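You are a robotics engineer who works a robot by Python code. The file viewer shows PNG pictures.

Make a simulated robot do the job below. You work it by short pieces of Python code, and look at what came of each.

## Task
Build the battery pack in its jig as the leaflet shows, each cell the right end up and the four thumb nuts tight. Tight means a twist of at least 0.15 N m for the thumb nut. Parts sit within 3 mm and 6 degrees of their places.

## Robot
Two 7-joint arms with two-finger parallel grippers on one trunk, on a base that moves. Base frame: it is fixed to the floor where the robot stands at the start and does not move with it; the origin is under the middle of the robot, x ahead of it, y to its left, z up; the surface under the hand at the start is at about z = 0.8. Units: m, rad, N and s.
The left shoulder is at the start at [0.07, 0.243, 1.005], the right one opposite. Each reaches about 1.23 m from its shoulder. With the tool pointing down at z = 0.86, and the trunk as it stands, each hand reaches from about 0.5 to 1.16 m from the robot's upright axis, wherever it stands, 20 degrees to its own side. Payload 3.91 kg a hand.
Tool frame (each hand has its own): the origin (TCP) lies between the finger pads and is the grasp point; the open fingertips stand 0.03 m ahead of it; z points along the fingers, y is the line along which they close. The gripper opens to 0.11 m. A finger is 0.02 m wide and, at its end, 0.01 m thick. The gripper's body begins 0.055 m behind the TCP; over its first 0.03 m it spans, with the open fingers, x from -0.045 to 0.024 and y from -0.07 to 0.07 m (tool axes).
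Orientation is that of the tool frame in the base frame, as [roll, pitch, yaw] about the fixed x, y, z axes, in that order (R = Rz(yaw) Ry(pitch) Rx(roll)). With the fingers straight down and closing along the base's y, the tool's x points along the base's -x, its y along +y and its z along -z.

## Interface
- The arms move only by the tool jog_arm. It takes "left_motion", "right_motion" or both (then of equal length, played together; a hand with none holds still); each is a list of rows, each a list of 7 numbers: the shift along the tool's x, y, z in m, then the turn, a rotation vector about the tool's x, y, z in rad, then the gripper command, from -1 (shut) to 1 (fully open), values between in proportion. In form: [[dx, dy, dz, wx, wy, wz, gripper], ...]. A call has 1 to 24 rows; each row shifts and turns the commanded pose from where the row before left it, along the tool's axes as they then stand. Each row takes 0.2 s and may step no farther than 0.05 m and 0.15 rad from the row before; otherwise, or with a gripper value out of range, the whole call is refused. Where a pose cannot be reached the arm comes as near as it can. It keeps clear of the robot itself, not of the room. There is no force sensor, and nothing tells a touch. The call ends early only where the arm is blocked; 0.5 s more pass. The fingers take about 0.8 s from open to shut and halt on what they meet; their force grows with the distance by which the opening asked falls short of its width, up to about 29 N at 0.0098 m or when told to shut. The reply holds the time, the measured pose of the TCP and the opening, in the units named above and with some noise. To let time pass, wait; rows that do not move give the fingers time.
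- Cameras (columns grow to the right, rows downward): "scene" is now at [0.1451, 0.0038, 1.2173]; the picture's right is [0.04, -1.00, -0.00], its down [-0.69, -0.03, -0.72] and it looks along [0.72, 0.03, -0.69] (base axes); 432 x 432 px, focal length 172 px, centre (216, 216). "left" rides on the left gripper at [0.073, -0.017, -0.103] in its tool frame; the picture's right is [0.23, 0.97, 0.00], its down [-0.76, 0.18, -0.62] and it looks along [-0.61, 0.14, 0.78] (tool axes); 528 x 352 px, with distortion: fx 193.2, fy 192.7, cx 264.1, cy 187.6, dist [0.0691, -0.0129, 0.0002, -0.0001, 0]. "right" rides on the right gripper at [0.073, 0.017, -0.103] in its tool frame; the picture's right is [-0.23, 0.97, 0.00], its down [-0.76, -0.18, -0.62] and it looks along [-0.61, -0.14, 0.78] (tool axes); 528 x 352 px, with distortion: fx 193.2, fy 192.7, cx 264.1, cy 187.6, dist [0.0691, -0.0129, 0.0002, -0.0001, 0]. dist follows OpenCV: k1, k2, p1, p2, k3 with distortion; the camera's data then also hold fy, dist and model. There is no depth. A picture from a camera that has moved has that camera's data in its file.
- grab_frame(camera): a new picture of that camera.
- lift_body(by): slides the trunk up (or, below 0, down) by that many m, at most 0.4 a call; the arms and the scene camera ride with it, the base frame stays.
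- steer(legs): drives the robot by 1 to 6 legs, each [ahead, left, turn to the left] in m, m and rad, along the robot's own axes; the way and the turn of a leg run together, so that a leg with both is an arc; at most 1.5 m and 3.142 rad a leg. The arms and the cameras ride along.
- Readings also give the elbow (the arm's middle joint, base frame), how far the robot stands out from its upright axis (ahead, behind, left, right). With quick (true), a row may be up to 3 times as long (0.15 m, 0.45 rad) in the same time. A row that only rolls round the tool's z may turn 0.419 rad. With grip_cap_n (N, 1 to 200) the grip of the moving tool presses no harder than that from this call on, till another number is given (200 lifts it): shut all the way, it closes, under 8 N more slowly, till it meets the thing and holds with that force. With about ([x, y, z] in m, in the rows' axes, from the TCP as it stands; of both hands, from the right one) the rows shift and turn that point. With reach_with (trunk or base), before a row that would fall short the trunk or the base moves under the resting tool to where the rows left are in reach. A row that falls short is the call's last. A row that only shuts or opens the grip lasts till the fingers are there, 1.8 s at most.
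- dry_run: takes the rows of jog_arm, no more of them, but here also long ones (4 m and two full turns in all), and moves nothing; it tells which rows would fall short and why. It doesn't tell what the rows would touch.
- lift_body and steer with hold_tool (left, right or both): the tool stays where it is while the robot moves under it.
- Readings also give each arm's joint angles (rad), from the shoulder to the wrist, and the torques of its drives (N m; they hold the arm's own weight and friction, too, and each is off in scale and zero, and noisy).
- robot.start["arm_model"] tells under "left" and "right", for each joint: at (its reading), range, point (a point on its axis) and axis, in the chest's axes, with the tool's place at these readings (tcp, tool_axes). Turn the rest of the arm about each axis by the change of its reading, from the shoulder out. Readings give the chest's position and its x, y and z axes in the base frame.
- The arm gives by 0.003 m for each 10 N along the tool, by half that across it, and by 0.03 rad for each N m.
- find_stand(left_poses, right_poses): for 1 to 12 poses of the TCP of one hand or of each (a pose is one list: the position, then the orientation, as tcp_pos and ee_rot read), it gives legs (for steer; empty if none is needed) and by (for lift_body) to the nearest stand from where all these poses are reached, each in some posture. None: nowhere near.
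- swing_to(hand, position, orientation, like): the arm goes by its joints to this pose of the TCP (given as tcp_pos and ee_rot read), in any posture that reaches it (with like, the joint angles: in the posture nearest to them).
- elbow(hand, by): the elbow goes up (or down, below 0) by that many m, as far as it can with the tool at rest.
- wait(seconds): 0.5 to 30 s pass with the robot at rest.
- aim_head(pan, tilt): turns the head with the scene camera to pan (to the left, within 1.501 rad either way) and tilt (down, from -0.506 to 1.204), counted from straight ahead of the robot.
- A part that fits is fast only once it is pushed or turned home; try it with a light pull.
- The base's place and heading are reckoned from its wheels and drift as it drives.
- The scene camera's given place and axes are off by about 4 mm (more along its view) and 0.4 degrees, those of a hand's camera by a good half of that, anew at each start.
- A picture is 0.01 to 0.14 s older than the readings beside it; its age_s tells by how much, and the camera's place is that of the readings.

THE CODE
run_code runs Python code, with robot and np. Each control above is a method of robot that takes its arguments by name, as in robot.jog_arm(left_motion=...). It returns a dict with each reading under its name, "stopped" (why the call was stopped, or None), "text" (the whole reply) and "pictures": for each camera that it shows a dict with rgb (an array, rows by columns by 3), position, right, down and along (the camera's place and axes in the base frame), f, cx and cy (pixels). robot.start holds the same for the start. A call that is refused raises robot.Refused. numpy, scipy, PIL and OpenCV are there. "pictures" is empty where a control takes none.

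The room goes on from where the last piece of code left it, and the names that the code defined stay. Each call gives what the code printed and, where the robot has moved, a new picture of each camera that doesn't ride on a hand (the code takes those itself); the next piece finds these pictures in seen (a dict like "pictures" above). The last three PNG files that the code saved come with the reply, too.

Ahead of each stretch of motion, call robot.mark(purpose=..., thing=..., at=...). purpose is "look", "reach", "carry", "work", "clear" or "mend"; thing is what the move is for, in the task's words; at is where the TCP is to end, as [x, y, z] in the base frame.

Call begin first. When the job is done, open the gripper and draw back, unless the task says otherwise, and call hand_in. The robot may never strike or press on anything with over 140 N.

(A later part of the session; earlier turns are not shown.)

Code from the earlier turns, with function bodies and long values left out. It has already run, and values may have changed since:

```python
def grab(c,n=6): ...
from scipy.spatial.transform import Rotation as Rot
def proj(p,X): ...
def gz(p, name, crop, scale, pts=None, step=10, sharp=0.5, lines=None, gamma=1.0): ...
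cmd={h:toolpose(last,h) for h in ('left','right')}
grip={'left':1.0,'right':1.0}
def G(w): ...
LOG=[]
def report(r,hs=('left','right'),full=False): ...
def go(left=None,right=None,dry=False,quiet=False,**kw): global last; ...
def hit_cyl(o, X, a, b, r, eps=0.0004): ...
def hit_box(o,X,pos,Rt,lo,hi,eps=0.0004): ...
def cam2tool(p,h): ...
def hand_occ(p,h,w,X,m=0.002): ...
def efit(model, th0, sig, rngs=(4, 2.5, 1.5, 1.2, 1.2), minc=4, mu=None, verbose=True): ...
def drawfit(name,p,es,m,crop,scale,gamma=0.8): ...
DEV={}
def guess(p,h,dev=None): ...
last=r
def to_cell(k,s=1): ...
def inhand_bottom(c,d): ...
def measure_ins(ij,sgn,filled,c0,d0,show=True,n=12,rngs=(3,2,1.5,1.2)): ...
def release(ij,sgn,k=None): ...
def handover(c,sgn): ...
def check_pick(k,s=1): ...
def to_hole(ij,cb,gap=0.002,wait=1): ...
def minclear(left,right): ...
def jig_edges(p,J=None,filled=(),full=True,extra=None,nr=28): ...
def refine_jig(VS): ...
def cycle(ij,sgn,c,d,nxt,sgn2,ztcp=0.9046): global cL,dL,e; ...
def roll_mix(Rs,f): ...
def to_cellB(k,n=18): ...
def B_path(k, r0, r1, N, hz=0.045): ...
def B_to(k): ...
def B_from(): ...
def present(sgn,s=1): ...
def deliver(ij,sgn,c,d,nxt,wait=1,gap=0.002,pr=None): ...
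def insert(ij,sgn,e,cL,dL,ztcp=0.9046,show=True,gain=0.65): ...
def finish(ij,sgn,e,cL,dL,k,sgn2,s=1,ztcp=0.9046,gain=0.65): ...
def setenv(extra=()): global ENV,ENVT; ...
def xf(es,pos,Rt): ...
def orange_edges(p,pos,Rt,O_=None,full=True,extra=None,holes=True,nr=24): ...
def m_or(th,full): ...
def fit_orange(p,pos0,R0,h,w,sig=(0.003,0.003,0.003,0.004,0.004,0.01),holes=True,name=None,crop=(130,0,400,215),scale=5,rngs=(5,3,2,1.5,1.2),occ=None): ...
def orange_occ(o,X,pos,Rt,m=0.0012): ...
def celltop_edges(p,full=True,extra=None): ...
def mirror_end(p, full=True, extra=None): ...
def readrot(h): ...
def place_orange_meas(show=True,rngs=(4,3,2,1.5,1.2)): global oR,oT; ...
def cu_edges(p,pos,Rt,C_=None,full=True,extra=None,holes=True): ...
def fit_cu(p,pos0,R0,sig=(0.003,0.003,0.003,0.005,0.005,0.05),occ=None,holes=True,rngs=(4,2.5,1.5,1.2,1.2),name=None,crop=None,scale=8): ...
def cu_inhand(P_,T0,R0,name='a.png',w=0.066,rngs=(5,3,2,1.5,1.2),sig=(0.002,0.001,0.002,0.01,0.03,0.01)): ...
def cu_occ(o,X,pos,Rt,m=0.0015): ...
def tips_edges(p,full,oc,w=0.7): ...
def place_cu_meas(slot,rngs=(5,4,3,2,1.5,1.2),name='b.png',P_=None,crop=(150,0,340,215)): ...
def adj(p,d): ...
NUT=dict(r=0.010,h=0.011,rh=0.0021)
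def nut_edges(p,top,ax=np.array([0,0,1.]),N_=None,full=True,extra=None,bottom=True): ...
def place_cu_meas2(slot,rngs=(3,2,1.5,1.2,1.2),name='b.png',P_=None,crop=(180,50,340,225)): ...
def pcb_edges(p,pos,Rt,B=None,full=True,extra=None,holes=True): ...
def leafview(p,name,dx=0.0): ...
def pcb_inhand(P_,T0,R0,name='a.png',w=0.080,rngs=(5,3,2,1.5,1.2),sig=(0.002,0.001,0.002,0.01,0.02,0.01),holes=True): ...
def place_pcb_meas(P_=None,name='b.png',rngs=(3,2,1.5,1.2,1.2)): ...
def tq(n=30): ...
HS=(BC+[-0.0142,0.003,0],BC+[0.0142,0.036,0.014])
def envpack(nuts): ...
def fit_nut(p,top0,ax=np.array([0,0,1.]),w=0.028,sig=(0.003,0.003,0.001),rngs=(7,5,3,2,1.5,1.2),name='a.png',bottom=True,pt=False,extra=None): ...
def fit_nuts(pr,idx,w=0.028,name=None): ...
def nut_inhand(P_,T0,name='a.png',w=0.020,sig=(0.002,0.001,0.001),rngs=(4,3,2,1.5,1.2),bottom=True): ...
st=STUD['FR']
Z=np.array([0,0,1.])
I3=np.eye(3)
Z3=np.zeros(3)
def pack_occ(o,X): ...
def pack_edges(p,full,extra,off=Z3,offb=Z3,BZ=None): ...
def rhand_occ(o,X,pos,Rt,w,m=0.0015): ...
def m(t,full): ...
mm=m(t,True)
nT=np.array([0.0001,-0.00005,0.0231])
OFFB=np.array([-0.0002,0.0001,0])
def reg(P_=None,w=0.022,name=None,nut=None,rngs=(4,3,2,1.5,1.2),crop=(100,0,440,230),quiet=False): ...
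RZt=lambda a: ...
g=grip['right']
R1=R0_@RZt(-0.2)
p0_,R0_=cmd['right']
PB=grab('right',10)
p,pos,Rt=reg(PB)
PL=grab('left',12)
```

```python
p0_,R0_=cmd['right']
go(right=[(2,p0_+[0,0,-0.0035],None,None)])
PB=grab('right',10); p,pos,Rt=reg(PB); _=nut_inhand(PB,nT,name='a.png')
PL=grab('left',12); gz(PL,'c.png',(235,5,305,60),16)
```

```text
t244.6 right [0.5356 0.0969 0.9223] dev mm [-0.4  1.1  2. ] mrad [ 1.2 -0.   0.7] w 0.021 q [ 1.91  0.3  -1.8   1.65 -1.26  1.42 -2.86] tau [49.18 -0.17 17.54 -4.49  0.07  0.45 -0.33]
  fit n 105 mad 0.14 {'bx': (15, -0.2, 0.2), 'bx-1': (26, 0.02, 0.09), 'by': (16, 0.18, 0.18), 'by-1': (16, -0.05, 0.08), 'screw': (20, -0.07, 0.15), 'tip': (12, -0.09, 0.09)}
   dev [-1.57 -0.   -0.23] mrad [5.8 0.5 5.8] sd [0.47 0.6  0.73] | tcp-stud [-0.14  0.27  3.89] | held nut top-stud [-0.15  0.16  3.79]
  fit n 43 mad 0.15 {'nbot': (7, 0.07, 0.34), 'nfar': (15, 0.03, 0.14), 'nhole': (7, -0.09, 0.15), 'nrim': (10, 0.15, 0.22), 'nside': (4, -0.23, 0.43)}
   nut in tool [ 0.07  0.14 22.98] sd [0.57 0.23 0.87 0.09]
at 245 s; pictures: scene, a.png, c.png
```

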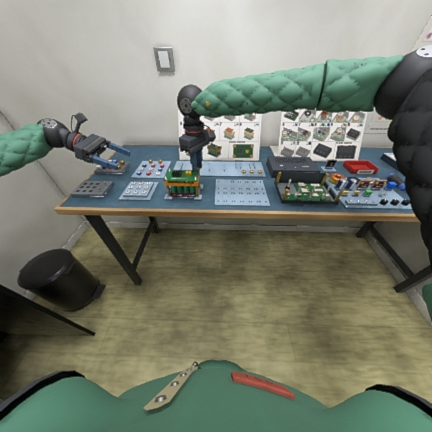

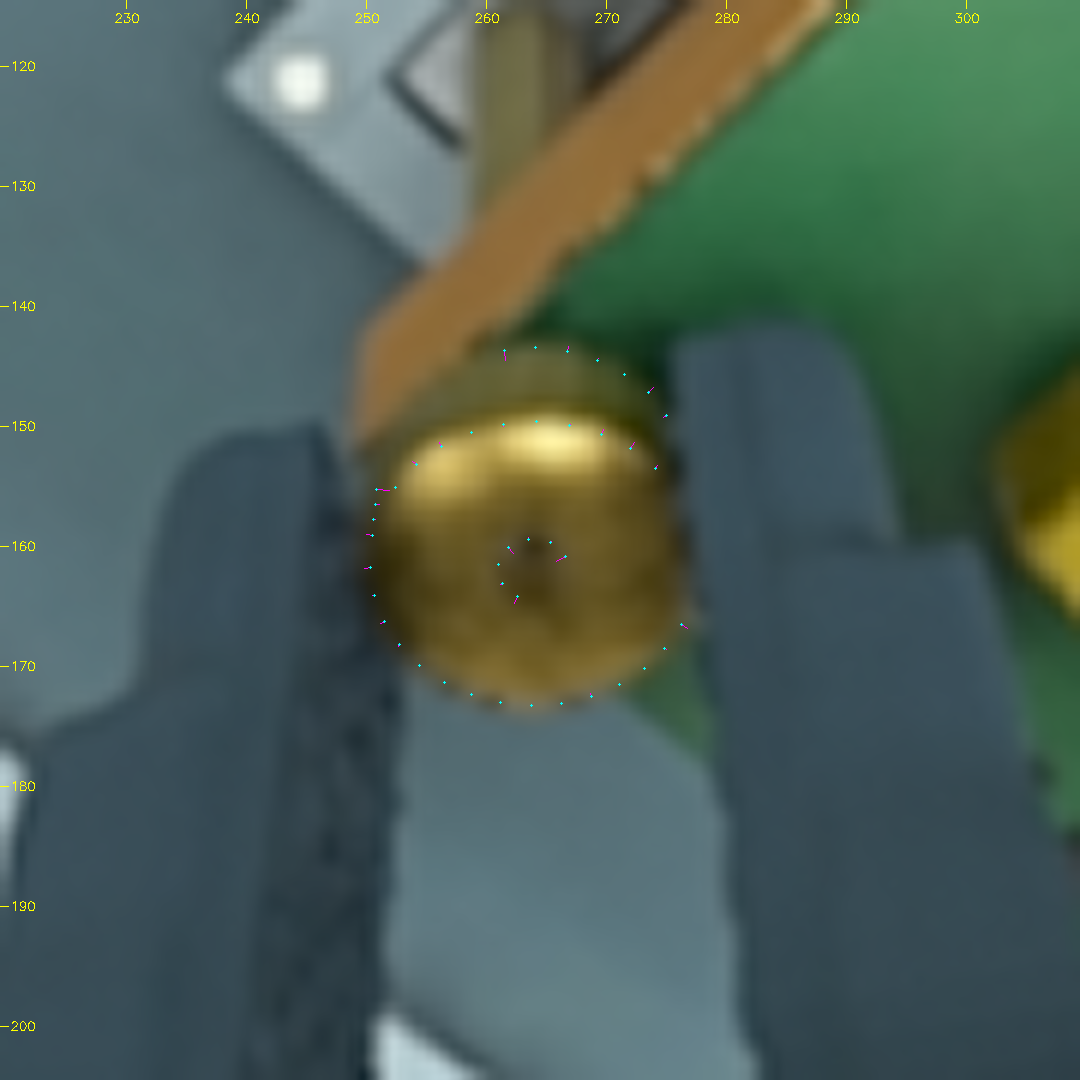

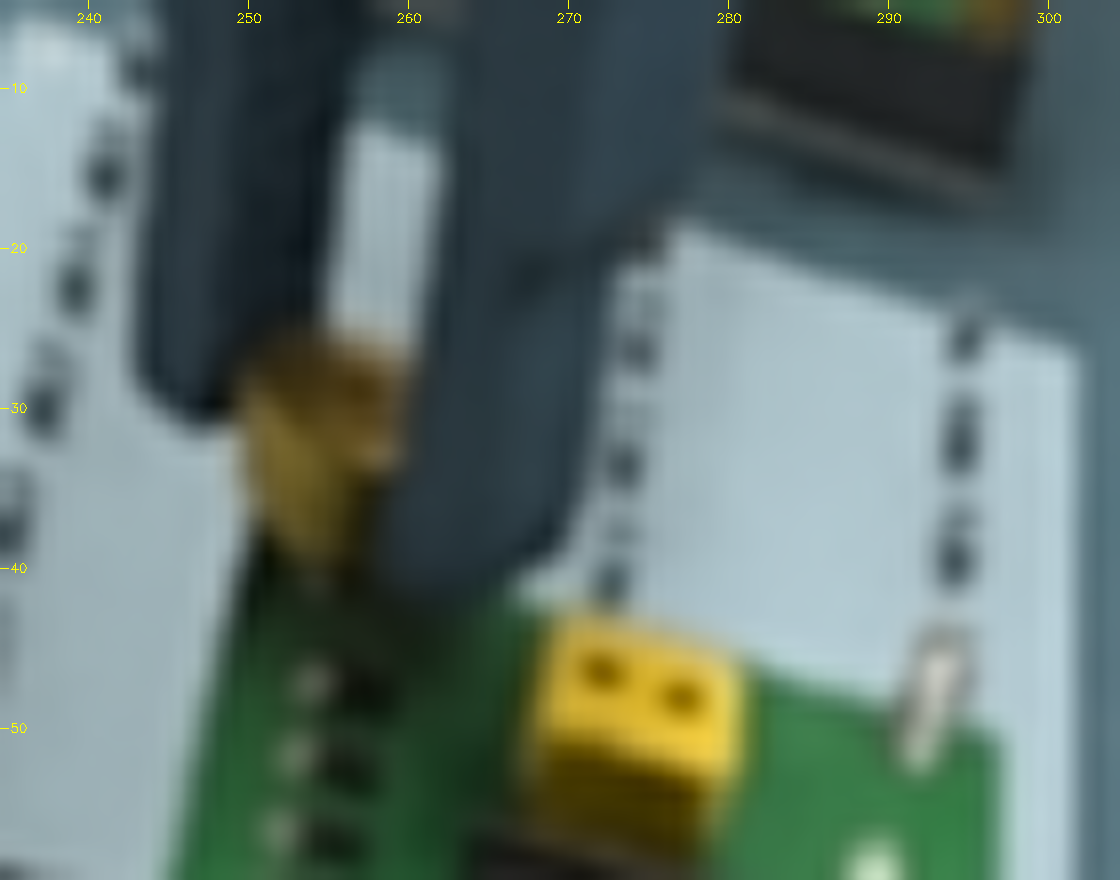

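```python
NLOG=[]
def roll(a,dz=0.0,dxy=(0,0),step=0.415,g=None):
    p0_,R0_=cmd['right'];g=grip['right'] if g is None else g;n=int(np.ceil(abs(a)/step-1e-9));d=np.r_[dxy,dz]
    pl=[(p0_+d*(i/n),R0_@RZt(a*i/n),g) for i in range(1,n+1)]
    if np.abs(d).max()>0: return go(right=pl,quick=True)
    r=robot.jog_arm(right_motion=[[0,0,0,0,0,a/n,g]]*n)
    global last
    cmd['right']=(p0_,pl[-1][1]);grip['right']=g;last=r;LOG.append((dict(cmd),{k:v for k,v in r.items() if k!='pictures'}))
    if r.get('stopped'): print(r['text']); raise RuntimeError(r['stopped'])
    report(r,('right',)); return r
def look(name=None,w=0.022,left='c.png',crop=(235,5,305,60)):
    global PB,PL
    PB=grab('right',10); p,pos,Rt=reg(PB,w=w,name=name,quiet=True); T_=nut_inhand(PB,nT,name=None,w=w-0.002)
    print('   elbow',last['right_elbow'],[l for l in last['text'].split('\n') if 'right joints allow' in l])
    if left: PL=grab('left',10); gz(PL,left,crop,14)
    NLOG.append((cmd['right'],DEV['right'].copy(),pos,Rt,T_,last['right_joint angles'],last['right_joint torques']))
    return p,pos,Rt
robot.mark(purpose='work',thing='thumb nut',at=(cmd['right'][0]-[0,0,0.002]).tolist())
roll(2.49); _=look('b.png')
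```

```text
t246.3 right [0.5354 0.0981 0.9205] dev mm [-0.6  2.3  0.2] mrad [7.8 2.3 0.6] w 0.0198 q [ 2.13  0.22 -2.09  1.65 -1.01  1.19 -0.48] tau [48.13  1.92 14.36 -7.45 -0.1   0.33 -0.32]
   dev [-1.37 -0.07 -0.73] mrad [ 0.6 -0.4  4.7] sd [0.5  0.82 0.39] | tcp-stud [0.08 0.08 3.38] | held nut top-stud [0.02 0.17 3.28]
  fit n 47 mad 0.21 {'nbot': (10, 0.34, 0.38), 'nfar': (15, -0.03, 0.12), 'nhole': (10, -0.12, 0.15), 'nrim': (9, 0.21, 0.27), 'nside': (3, 0.48, 0.48)}
   nut in tool [-0.65 -0.2  23.01] sd [0.56 0.2  0.87 0.09]
   elbow [0.3098, -0.3341, 1.2796] ["right joints allow a turn about the tool's z of: [3.84, -2.618]"]
at 246 s; pictures: scene, b.png, c.png
```

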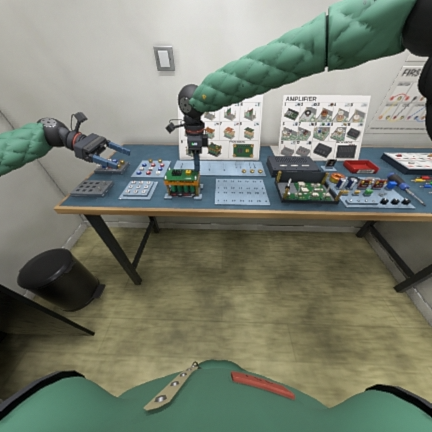

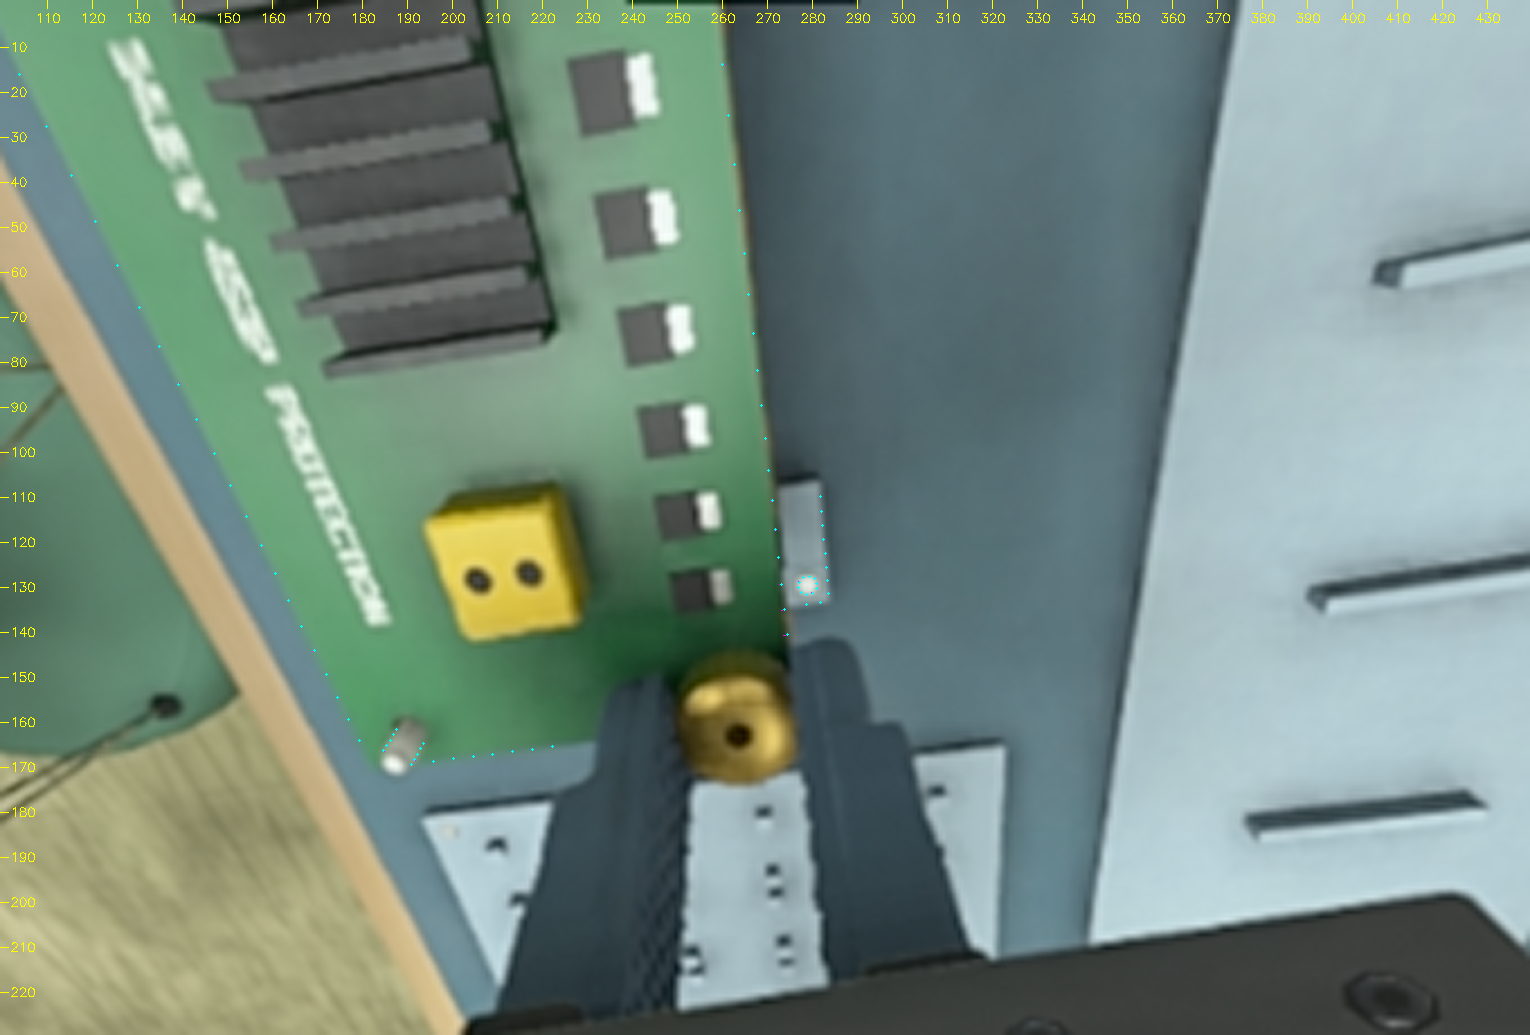

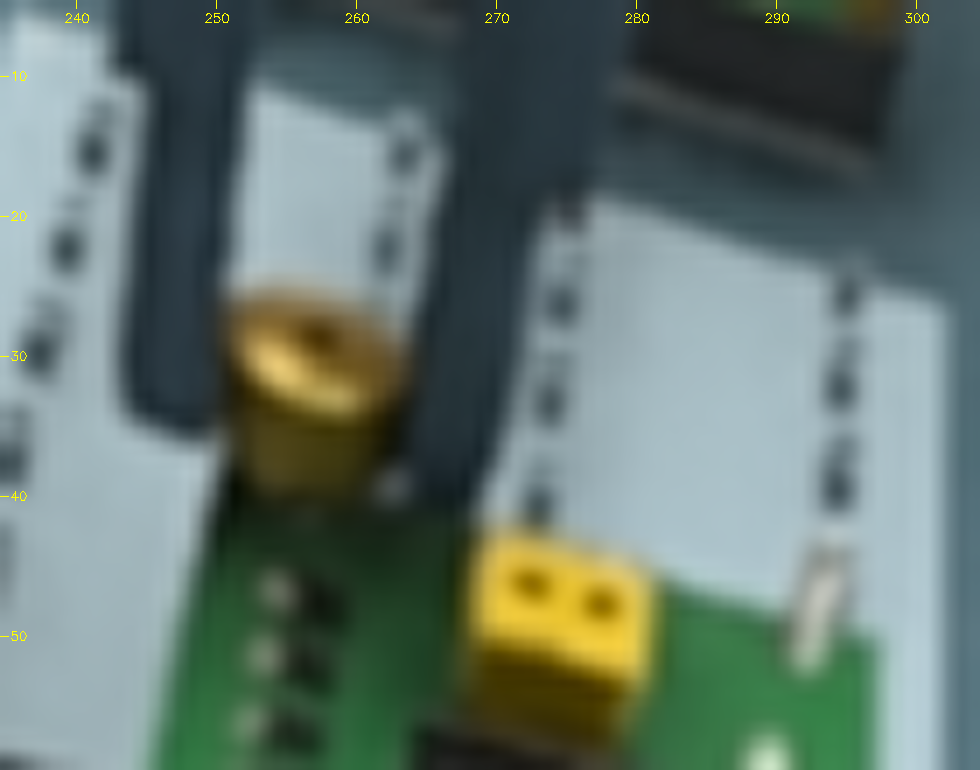

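```python
roll(3.32); _=look('b.png')
```

```text
t248.3 right [0.5342 0.0971 0.9203] dev mm [-1.8  1.3 -0. ] mrad [ 5.4 -6.1  1.5] w 0.0198 q [ 2.45 -0.08 -2.56  1.66 -0.39  0.87  2.42] tau [ 43.22   9.38   6.99 -10.12   0.48   1.25  -0.36]
   dev [-1.63 -0.15 -1.92] mrad [ 8.3 -1.4  6.1] sd [0.65 0.56 0.47] | tcp-stud [-0.16  0.18  2.19] | held nut top-stud [-0.12  0.08  2.09]
  fit n 43 mad 0.21 {'nbot': (7, 0.66, 0.66), 'nfar': (15, -0.05, 0.16), 'nhole': (8, -0.08, 0.17), 'nrim': (9, 0.02, 0.17), 'nside': (4, 0.22, 0.37)}
   nut in tool [-0.95 -0.22 22.82] sd [0.59 0.22 0.89 0.09]
   elbow [0.2181, -0.1823, 1.4052] ["right joints allow a turn about the tool's z of: [0.524, -5.934]"]
at 248 s; pictures: scene, b.png, c.png
```

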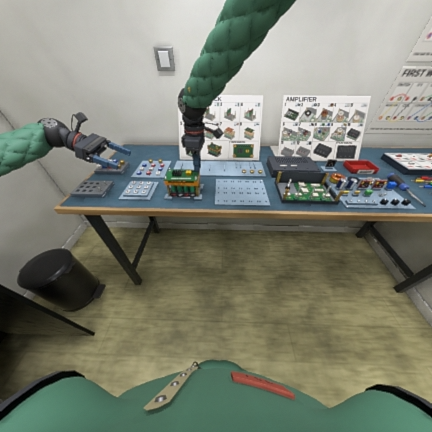

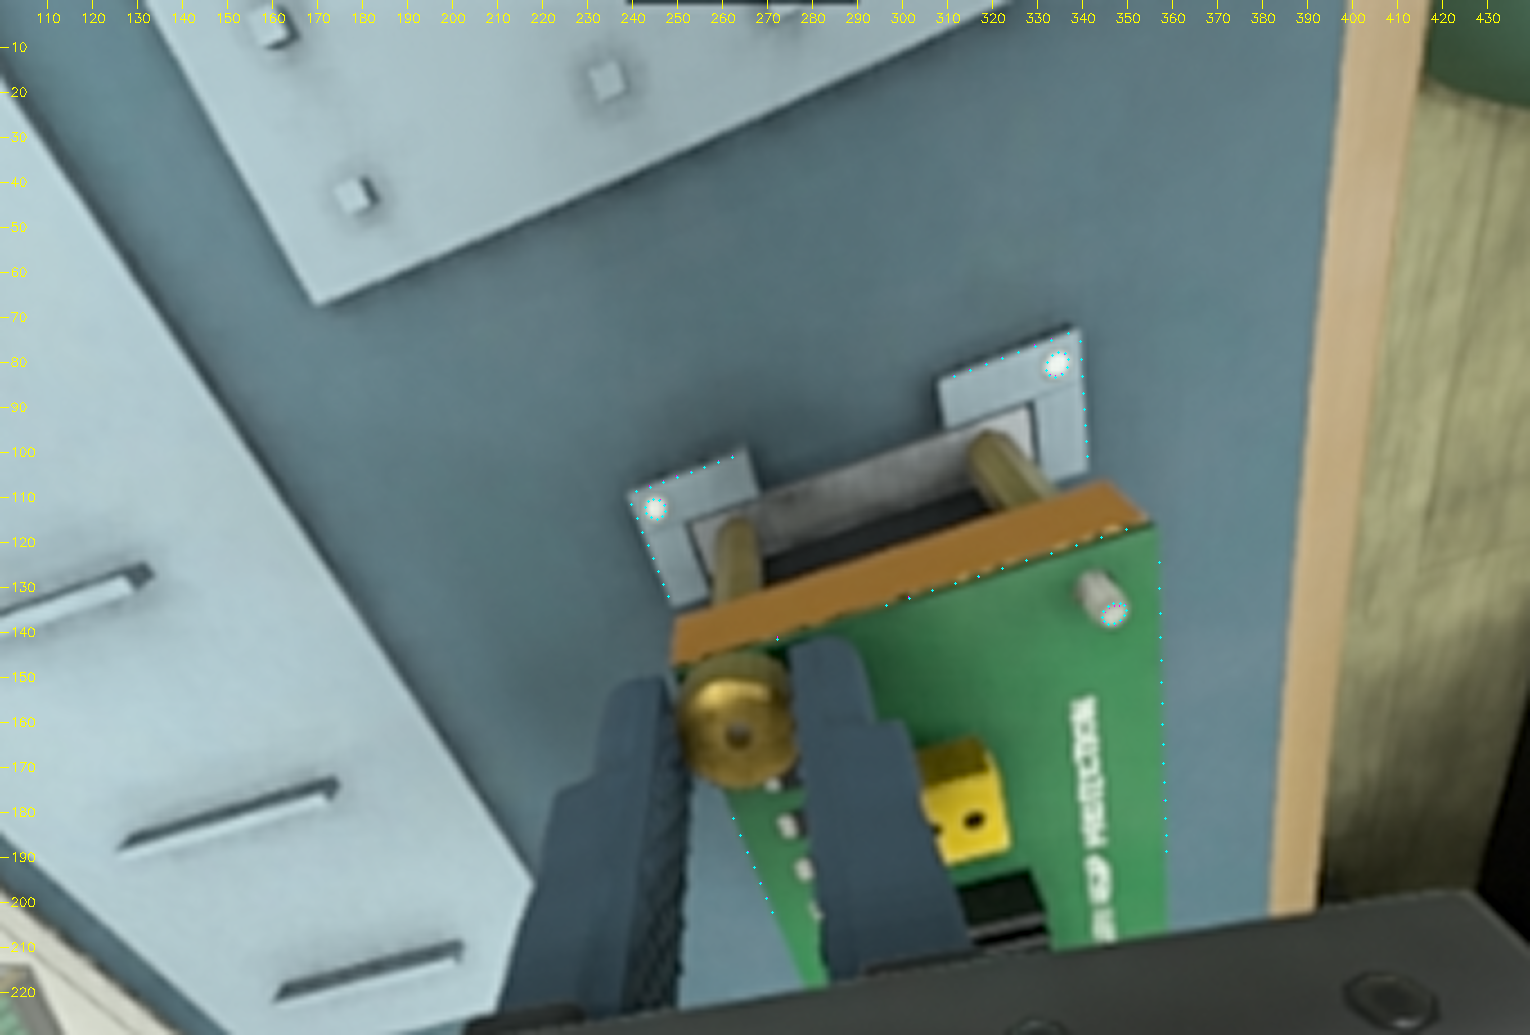

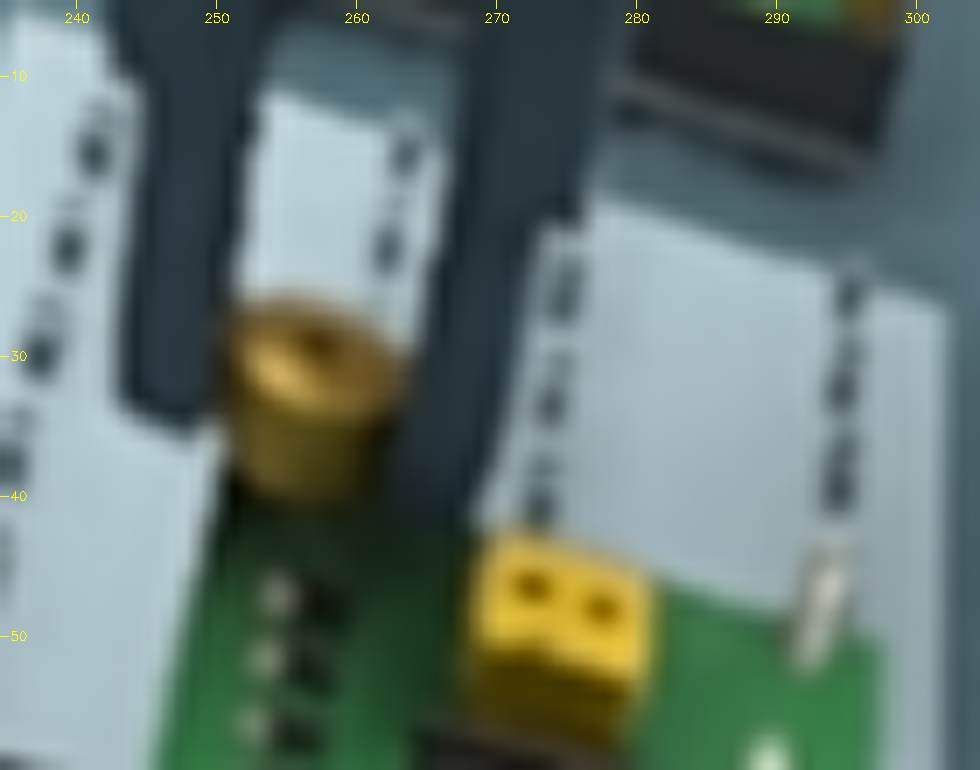

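```python
def left_nut(PL_,z0,name='c.png',w=0.021,rpose=None,crop=None,fit_shape=False):
    pL0=guess(PL_,'left',DEVL); pos,Rt=rpose or (cmd['right'][0]+DEV['right'],cmd['right'][1])
    def m(t,full):
        p=adj(pL0,t);o=p['position'];top=st+[t[6],t[7],z0+t[8]];N_=dict(NUT,r=NUT['r']+t[9],h=NUT['h']+t[10])
        oc=lambda X:rhand_occ(o,X,pos,Rt,w+0.001,0.002)
        es=pack_edges(p,full,lambda X:oc(X)|hit_cyl(o,X,top-Z*0.011,top,0.012)|hand_occ(p,'left',0.096,X),offb=OFFB)
        es=[e for e in es if e.tag!='stud']
        for e in nut_edges(p,top,Z,N_,full,lambda X:rhand_occ(o,X,pos,Rt,w+0.003,0.001)|hit_box(o,X,Z3,I3,HS[0],HS[1]+0.001)):
            if e.tag=='nbot': e.ch=np.broadcast_to(np.array([1.,0,-0.5]),e.ch.shape)
            es.append(e)
        return [(p,es)]
    t,sd,M=efit(m,np.zeros(11),[0.002]*3+[0.004]*3+[0.0003,0.0001,0.002]+([0.0003,0.001] if fit_shape else [1e-5,1e-5]),rngs=(3,2,1.5,1.2,1.2),minc=3,verbose=fit_shape)
    p,es=m(t,True)[0];u=proj(p,st);crop=crop or (int(u[0])-22,max(0,int(u[1])-22),int(u[0])+28,int(u[1])+24)
    if name: drawfit(name,p,es,M[0],crop,18,gamma=0.6)
    print('   left cam: nut top-stud',np.round(np.r_[t[6:8],z0+t[8]]*1000,2),'sd',round(sd[8]*1000,2),'dr,dh',np.round(t[9:]*1000,2))
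    return z0+t[8],p
DEVL=cam2tool(mm[1][0],'left')[0]-cmd['left'][0]; print(DEVL)
PL=grab('left',16); zt,pl_=left_nut(PL,0.003,fit_shape=True)
gz(PB,'a.png',(235,125,295,185),16,gamma=0.7)
```

```text
[ 0.0005 -0.0014 -0.0019]
  fit n 173 mad 0.20 {'bx': (24, 0.02, 0.05), 'bx-1': (26, -0.09, 0.21), 'bx1': (22, -0.16, 0.2), 'by': (16, 0.68, 0.68), 'by-1': (5, -0.05, 0.26), 'by1': (20, -0.07, 0.09), 'nbot': (9, -0.36, 0.36), 'nfar': (16, -0.1, 0.23), 'nhole': (6, -0.03, 0.19), 'nrim': (13, 0.15, 0.28), 'nside': (6, -0.69, 0.69), 'screw': (10, -0.07, 0.22)}
   left cam: nut top-stud [-0.03 -0.    3.24] sd 0.42 dr,dh [-0.29 -0.74]
at 248 s; pictures: c.png, a.png
```

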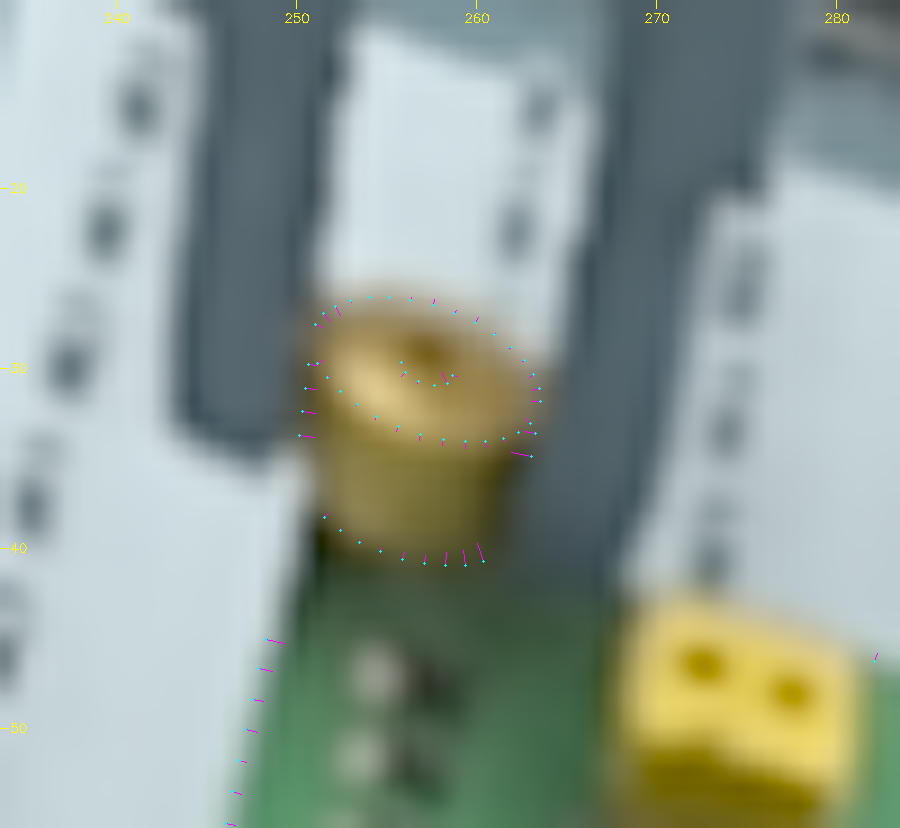

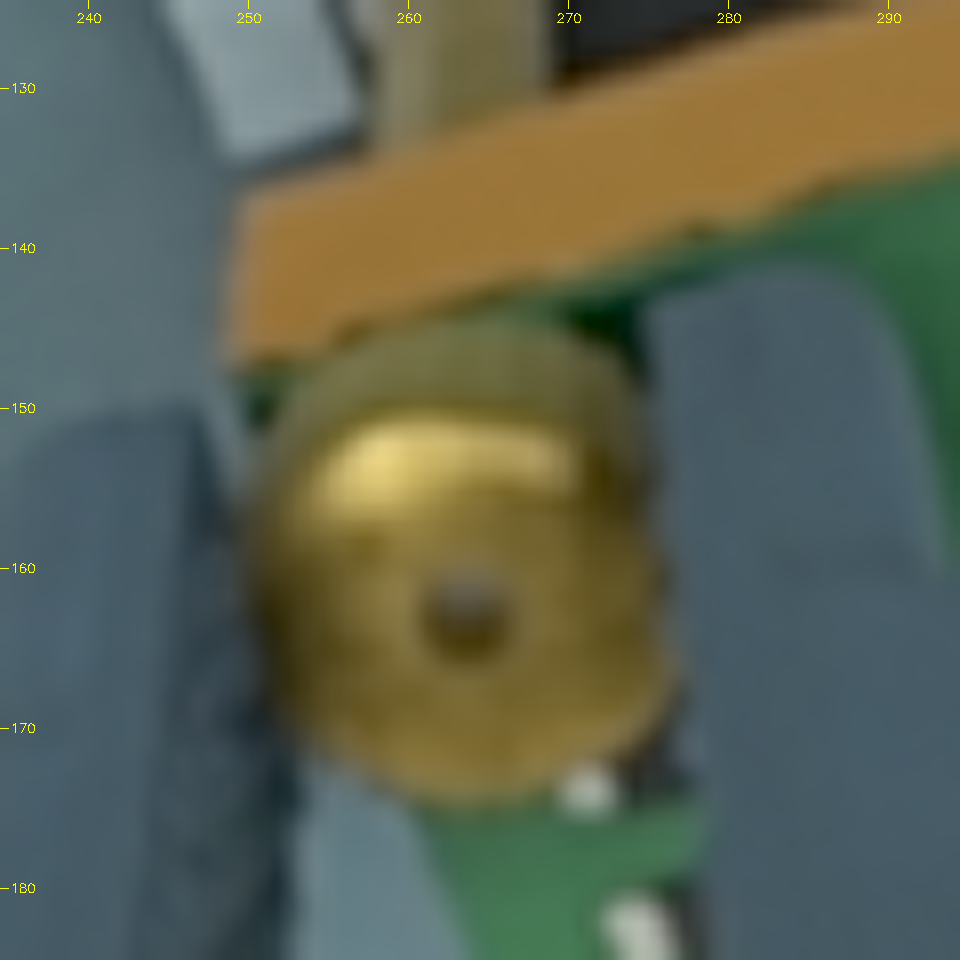

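```python
WO=G(0.027); WG=G(0.015)
def raw(rows,**kw):
    global last
    r=robot.jog_arm(right_motion=rows,**kw); p_,R_=cmd['right']
    for a in rows: p_=p_+R_@np.array(a[:3]); R_=R_@Rot.from_rotvec(a[3:6]).as_matrix()
    cmd['right']=(p_,R_);grip['right']=rows[-1][6];last=r;LOG.append((dict(cmd),{k:v for k,v in r.items() if k!='pictures'}))
    if r.get('stopped'): print(r['text']); raise RuntimeError(r['stopped'])
    report(r,('right',)); return r
def rr(a,g,step=0.418):
    n=int(np.ceil(abs(a)/step-1e-9)); return [[0,0,0,0,0,a/n,g]]*n
hold=lambda g:[[0,0,0,0,0,0,g]]
raw(hold(WO)+rr(-5.81,WO))
PB=grab('right',10); p,pos,Rt=reg(PB,w=0.027,nut=st+[0,0,0.003],quiet=True); print(last['right_elbow'])
PL=grab('left',12); zt,_=left_nut(PL,0.003,w=0.027)
gz(PB,'a.png',(225,125,305,190),14,gamma=0.7)
```

```text
t252.1 right [0.5353 0.0979 0.9186] dev mm [-0.7  2.1 -1.7] mrad [1.4 2.2 4.7] w 0.0271 q [ 1.82  0.32 -1.68  1.65 -1.35  1.51 -2.84] tau [55.16  0.53 20.94 -3.35  0.13  0.54 -0.21]
   dev [-1.55 -0.47 -3.67] mrad [7.8 2.4 8.8] sd [0.46 0.58 0.66] | tcp-stud [-0.17 -0.15  0.44] | held nut top-stud [-0.18 -0.26  0.34]
[0.3619, -0.3792, 1.133]
   left cam: nut top-stud [-0.08 -0.    3.54] sd 0.44 dr,dh [-0. -0.]
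at 252 s; pictures: scene, c.png, a.png
```

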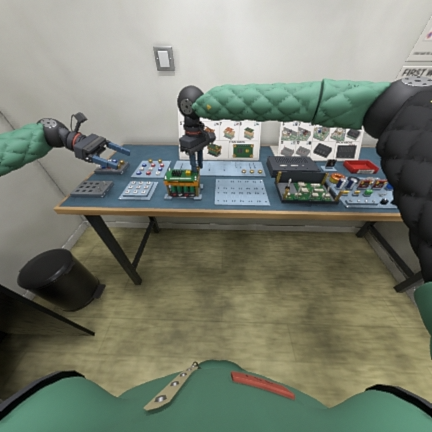

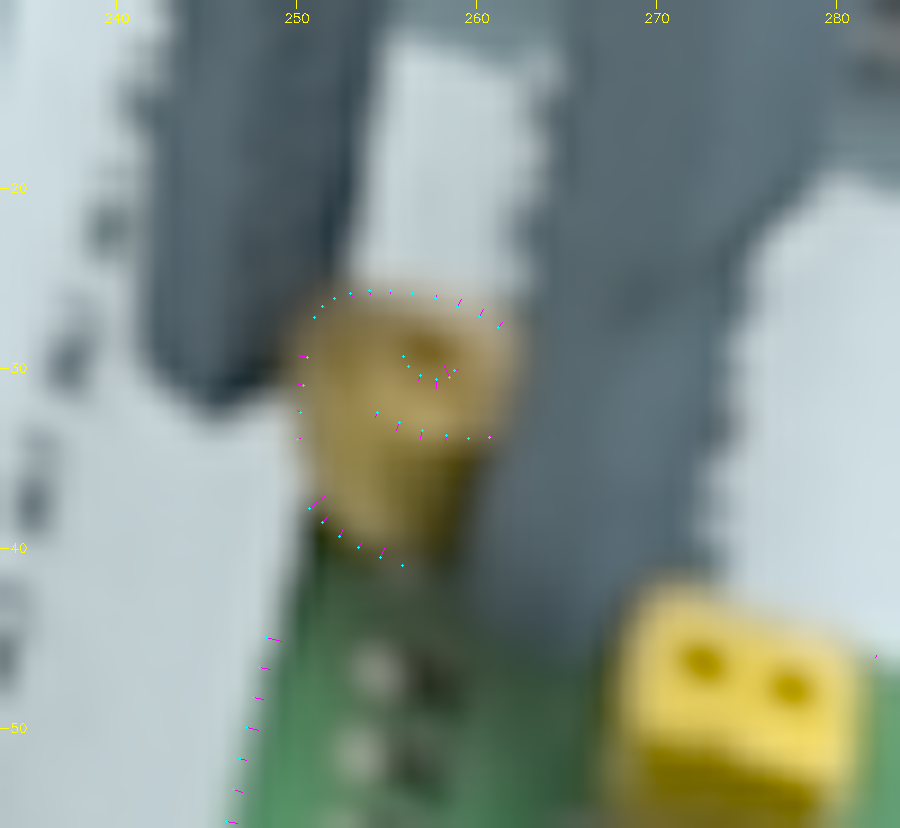

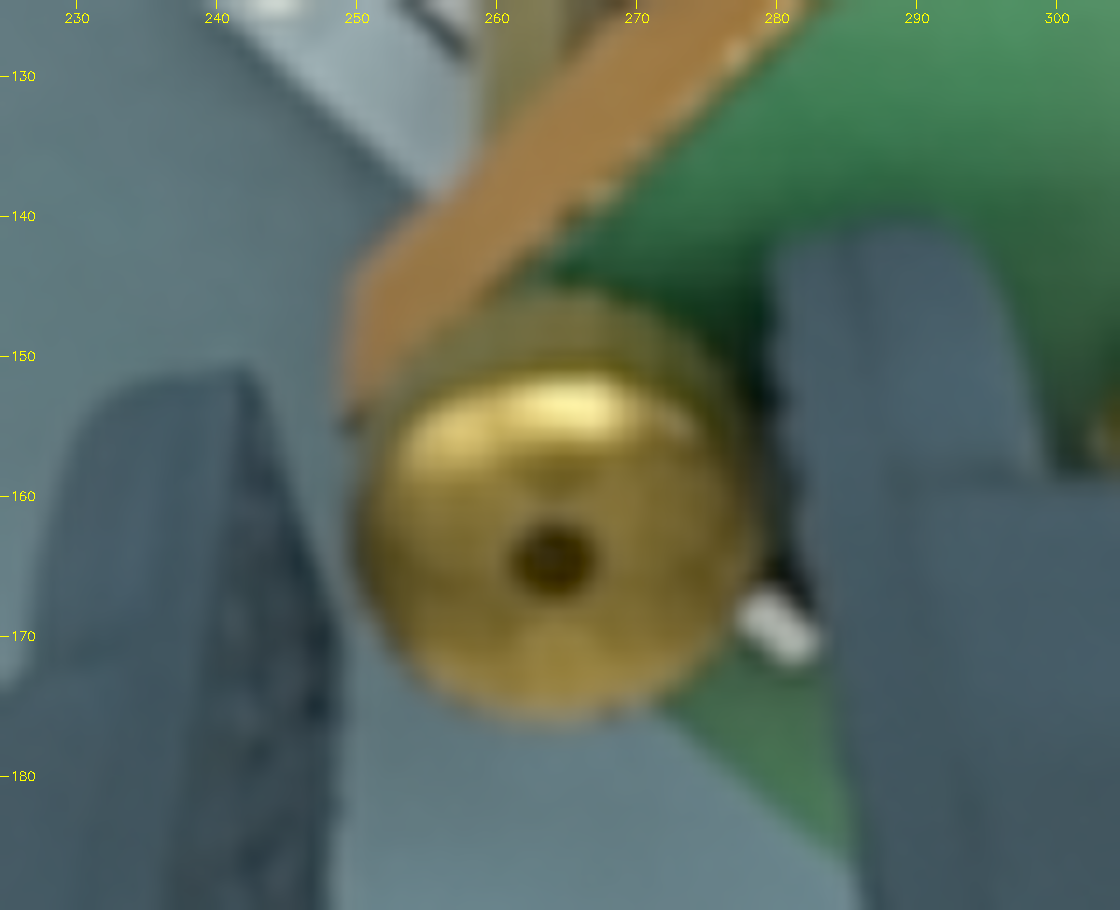

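```python
def nut_h(PB,p,z0,w=0.027,off=(0,0),name=None):
    top,sd=fit_nut(p,st+[off[0],off[1],z0],Z,w,(0.0002,0.0002,0.002),(3,2,1.5,1.2),name,bottom=False)
    print('   right cam: nut top-stud',np.round((top-st)*1000,2)); return top[2]-st[2]
nut_h(PB,p,0.003,off=(-0.00015,0.00016))
raw(hold(WG)+rr(5.81,WG))
_=look(left=None); PL=grab('left',12); zt,_=left_nut(PL,0.003); nut_h(PB,_ if False else reg(PB,quiet=True)[0],0.002,w=0.02)
gz(PB,'a.png',(225,125,305,190),14,gamma=0.7)
```

```text
fit n 46 mad 0.18 {'nfar': (17, -0.0, 0.08), 'nhole': (10, -0.03, 0.07), 'nrim': (11, 0.36, 0.4), 'nside': (8, 0.11, 0.31)}
   right cam: nut top-stud [-0.16  0.17  3.48]
t256.0 right [0.5352 0.0984 0.9184] dev mm [-0.8  2.6 -1.9] mrad [ 5.   0.1 -1.4] w 0.02 q [ 2.35  0.04 -2.4   1.65 -0.65  0.96  2.61] tau [ 48.39   6.59  11.34 -11.16   0.16   0.44  -0.26]
   dev [-1.61  0.25 -3.77] mrad [7.1 1.9 4.6] sd [0.65 0.57 0.47] | tcp-stud [-0.21  0.55  0.34] | held nut top-stud [-0.17  0.45  0.24]
  fit n 41 mad 0.21 {'nbot': (6, 0.51, 0.51), 'nfar': (15, 0.06, 0.14), 'nhole': (6, -0.04, 0.13), 'nrim': (10, 0.33, 0.38), 'nside': (4, 0.66, 0.66)}
   nut in tool [-1.21 -0.24 22.65] sd [0.6  0.24 0.89 0.09]
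   elbow [0.255, -0.2424, 1.3701] ["right joints allow a turn about the tool's z of: [0.524, -5.934]"]
   left cam: nut top-stud [-0.08 -0.    2.58] sd 0.42 dr,dh [-0. -0.]
   dev [-1.62  0.27 -3.8 ] mrad [7.  1.8 4.7] sd [0.65 0.57 0.47] | tcp-stud [-0.23  0.57  0.31] | held nut top-stud [-0.18  0.47  0.21]
  fit n 36 mad 0.18 {'nfar': (15, -0.14, 0.3), 'nhole': (7, -0.1, 0.12), 'nrim': (10, -0.04, 0.17), 'nside': (4, 0.1, 0.1)}
   right cam: nut top-stud [-0.16  0.07  3.16]
at 256 s; pictures: scene, c.png, a.png
```

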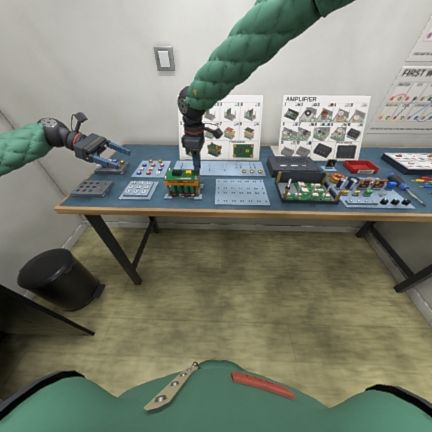

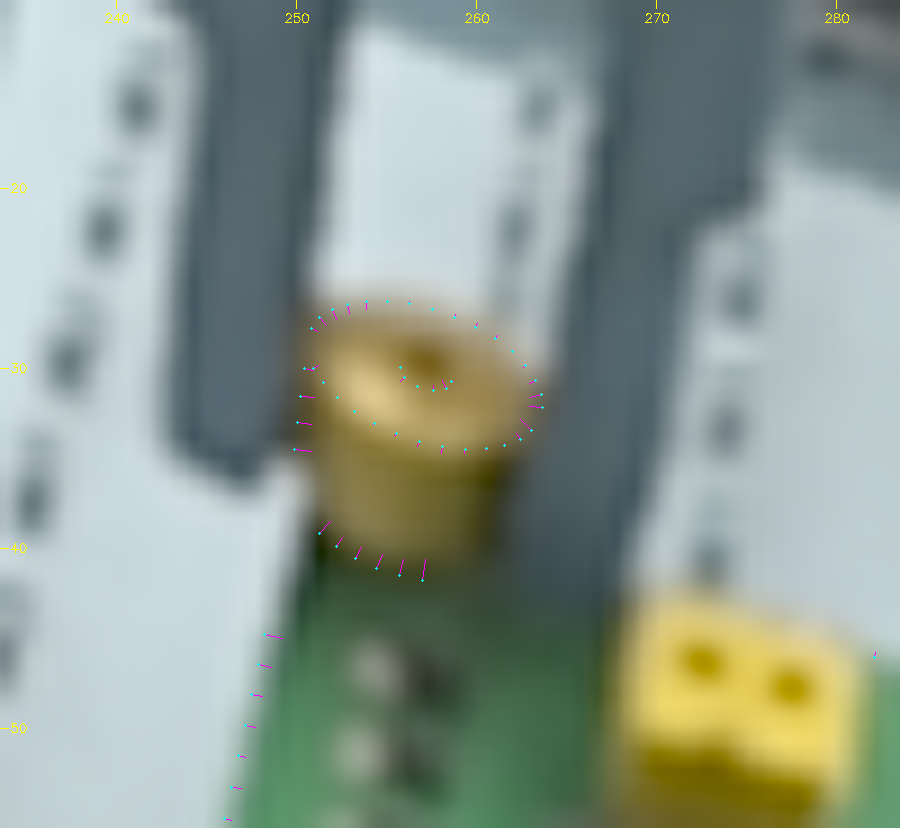

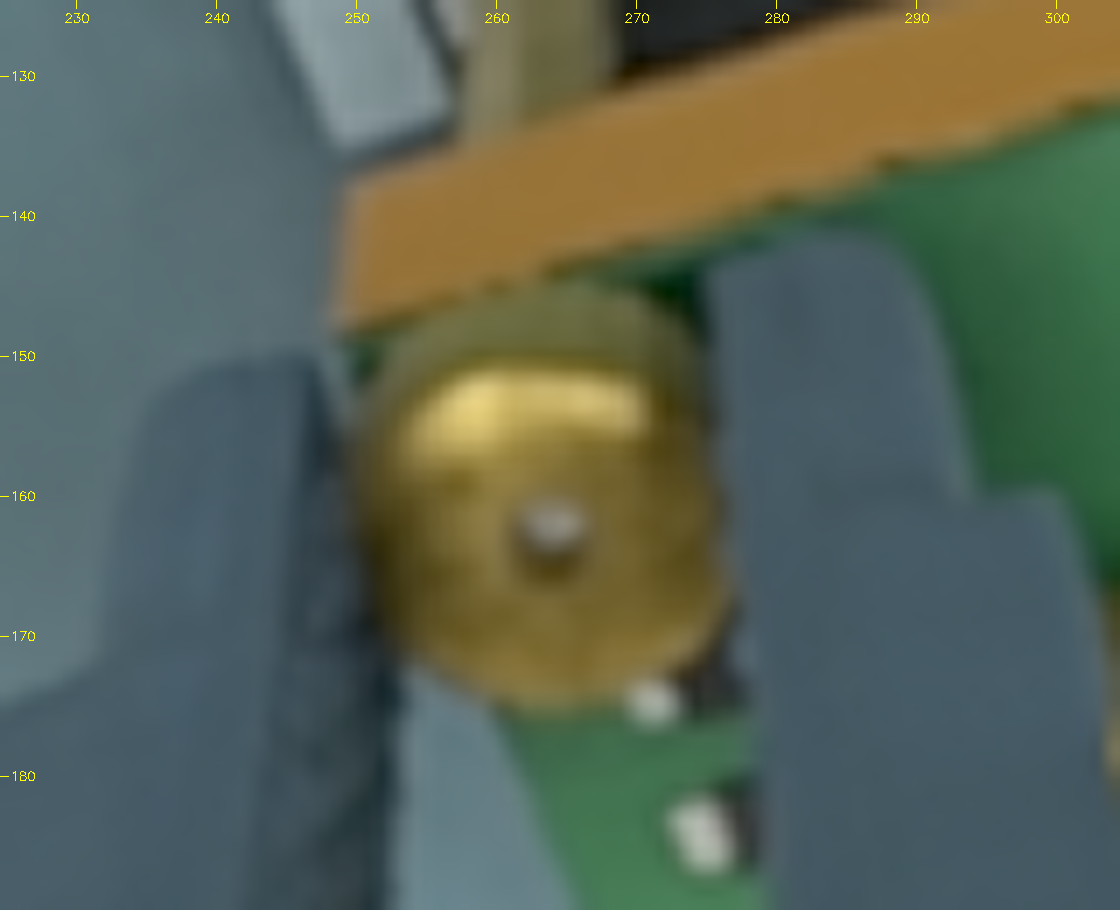

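```python
def cycle(a=5.81,back=5.81,wg=None):
    wg=WG if wg is None else wg
    raw(hold(WO)+rr(-back,WO)); raw(hold(wg)+rr(a,wg))
def look2(z0,w=0.020):
    global PB,PL
    PB=grab('right',10); p,pos,Rt=reg(PB,w=w,nut=st+[0,0,z0],quiet=True); zr=nut_h(PB,p,z0,w=w)
    PL=grab('left',14); zl,_=left_nut(PL,z0,w=w); gz(PB,'a.png',(225,125,305,190),12,gamma=0.7); print('   elbow',last['right_elbow']); return zr,zl
cycle(); look2(0.002)
```

```text
t259.7 right [0.5342 0.0964 0.9186] dev mm [-1.8  0.6 -1.7] mrad [2.5 3.9 9.7] w 0.0268 q [ 1.81  0.32 -1.67  1.65 -1.35  1.52 -2.84] tau [54.57  0.31 20.42 -3.36  0.19  0.47 -0.27]
t263.6 right [0.5361 0.097  0.9173] dev mm [ 0.1  1.2 -3. ] mrad [ 0.2  1.6 -1.4] w 0.0196 q [ 2.31  0.08 -2.34  1.65 -0.74  1.    2.67] tau [ 50.12   5.24  14.24 -11.27   0.28  -0.15  -0.28]
   dev [-1.6  -0.38 -4.1 ] mrad [4.8 3.2 2.7] sd [0.64 0.56 0.46] | tcp-stud [-0.23 -0.13  0.01] | held nut top-stud [-0.19 -0.24 -0.09]
  fit n 33 mad 0.22 {'nfar': (15, -0.14, 0.22), 'nhole': (6, -0.22, 0.22), 'nrim': (8, -0.11, 0.22), 'nside': (4, 0.09, 0.13)}
   right cam: nut top-stud [-0.11  0.05  2.37]
   left cam: nut top-stud [-0.06 -0.    1.73] sd 0.42 dr,dh [-0. -0.]
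   elbow [0.2683, -0.2631, 1.3558]
at 264 s; pictures: scene, c.png, a.png
```

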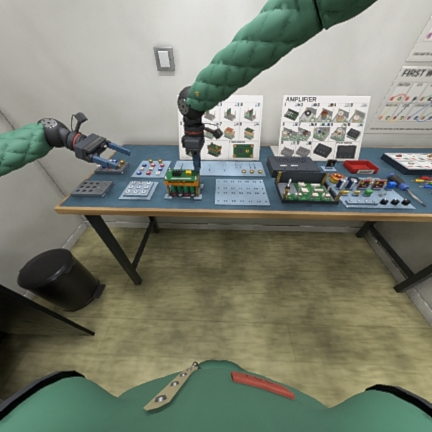

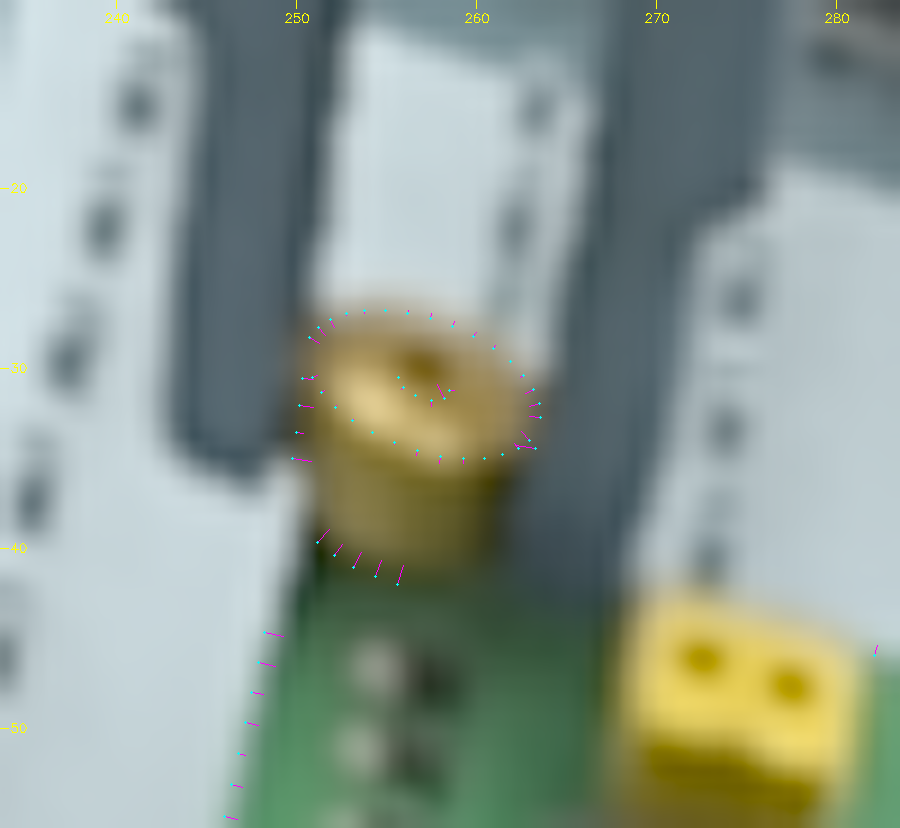

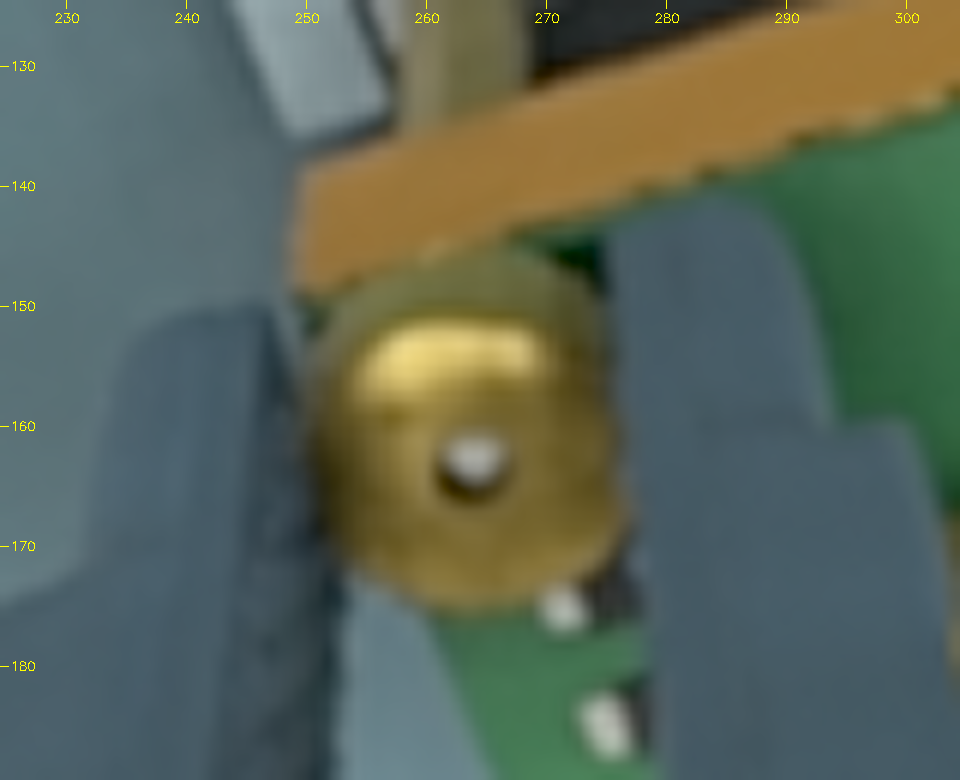

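```python
cycle(); look2(0.0012)
```

```text
t267.7 right [0.5355 0.0975 0.9194] dev mm [-0.5  1.7 -0.9] mrad [2.8 2.5 4.7] w 0.0266 q [ 1.8   0.32 -1.66  1.65 -1.36  1.53 -2.84] tau [54.07 -0.61 20.56 -3.65  0.11  0.49 -0.3 ]
t271.8 right [0.5348 0.0965 0.9197] dev mm [-1.2  0.7 -0.6] mrad [5.1 1.1 3.6] w 0.0198 q [ 2.3   0.1  -2.32  1.66 -0.76  1.02  2.69] tau [ 51.63   5.83  15.03 -11.84   0.07   0.44  -0.39]
   dev [-1.92  0.04 -4.45] mrad [7.2 4.5 6.5] sd [0.72 0.63 0.51] | tcp-stud [-0.58  0.34 -0.34] | held nut top-stud [-0.54  0.24 -0.44]
  fit n 35 mad 0.29 {'nfar': (15, -0.09, 0.5), 'nhole': (6, -0.22, 0.34), 'nrim': (10, 0.12, 0.34), 'nside': (4, -0.24, 0.24)}
   right cam: nut top-stud [-0.19  0.06  0.81]
   left cam: nut top-stud [-0.08 -0.    1.43] sd 0.42 dr,dh [-0. -0.]
   elbow [0.2726, -0.2713, 1.3504]
at 272 s; pictures: scene, c.png, a.png
```

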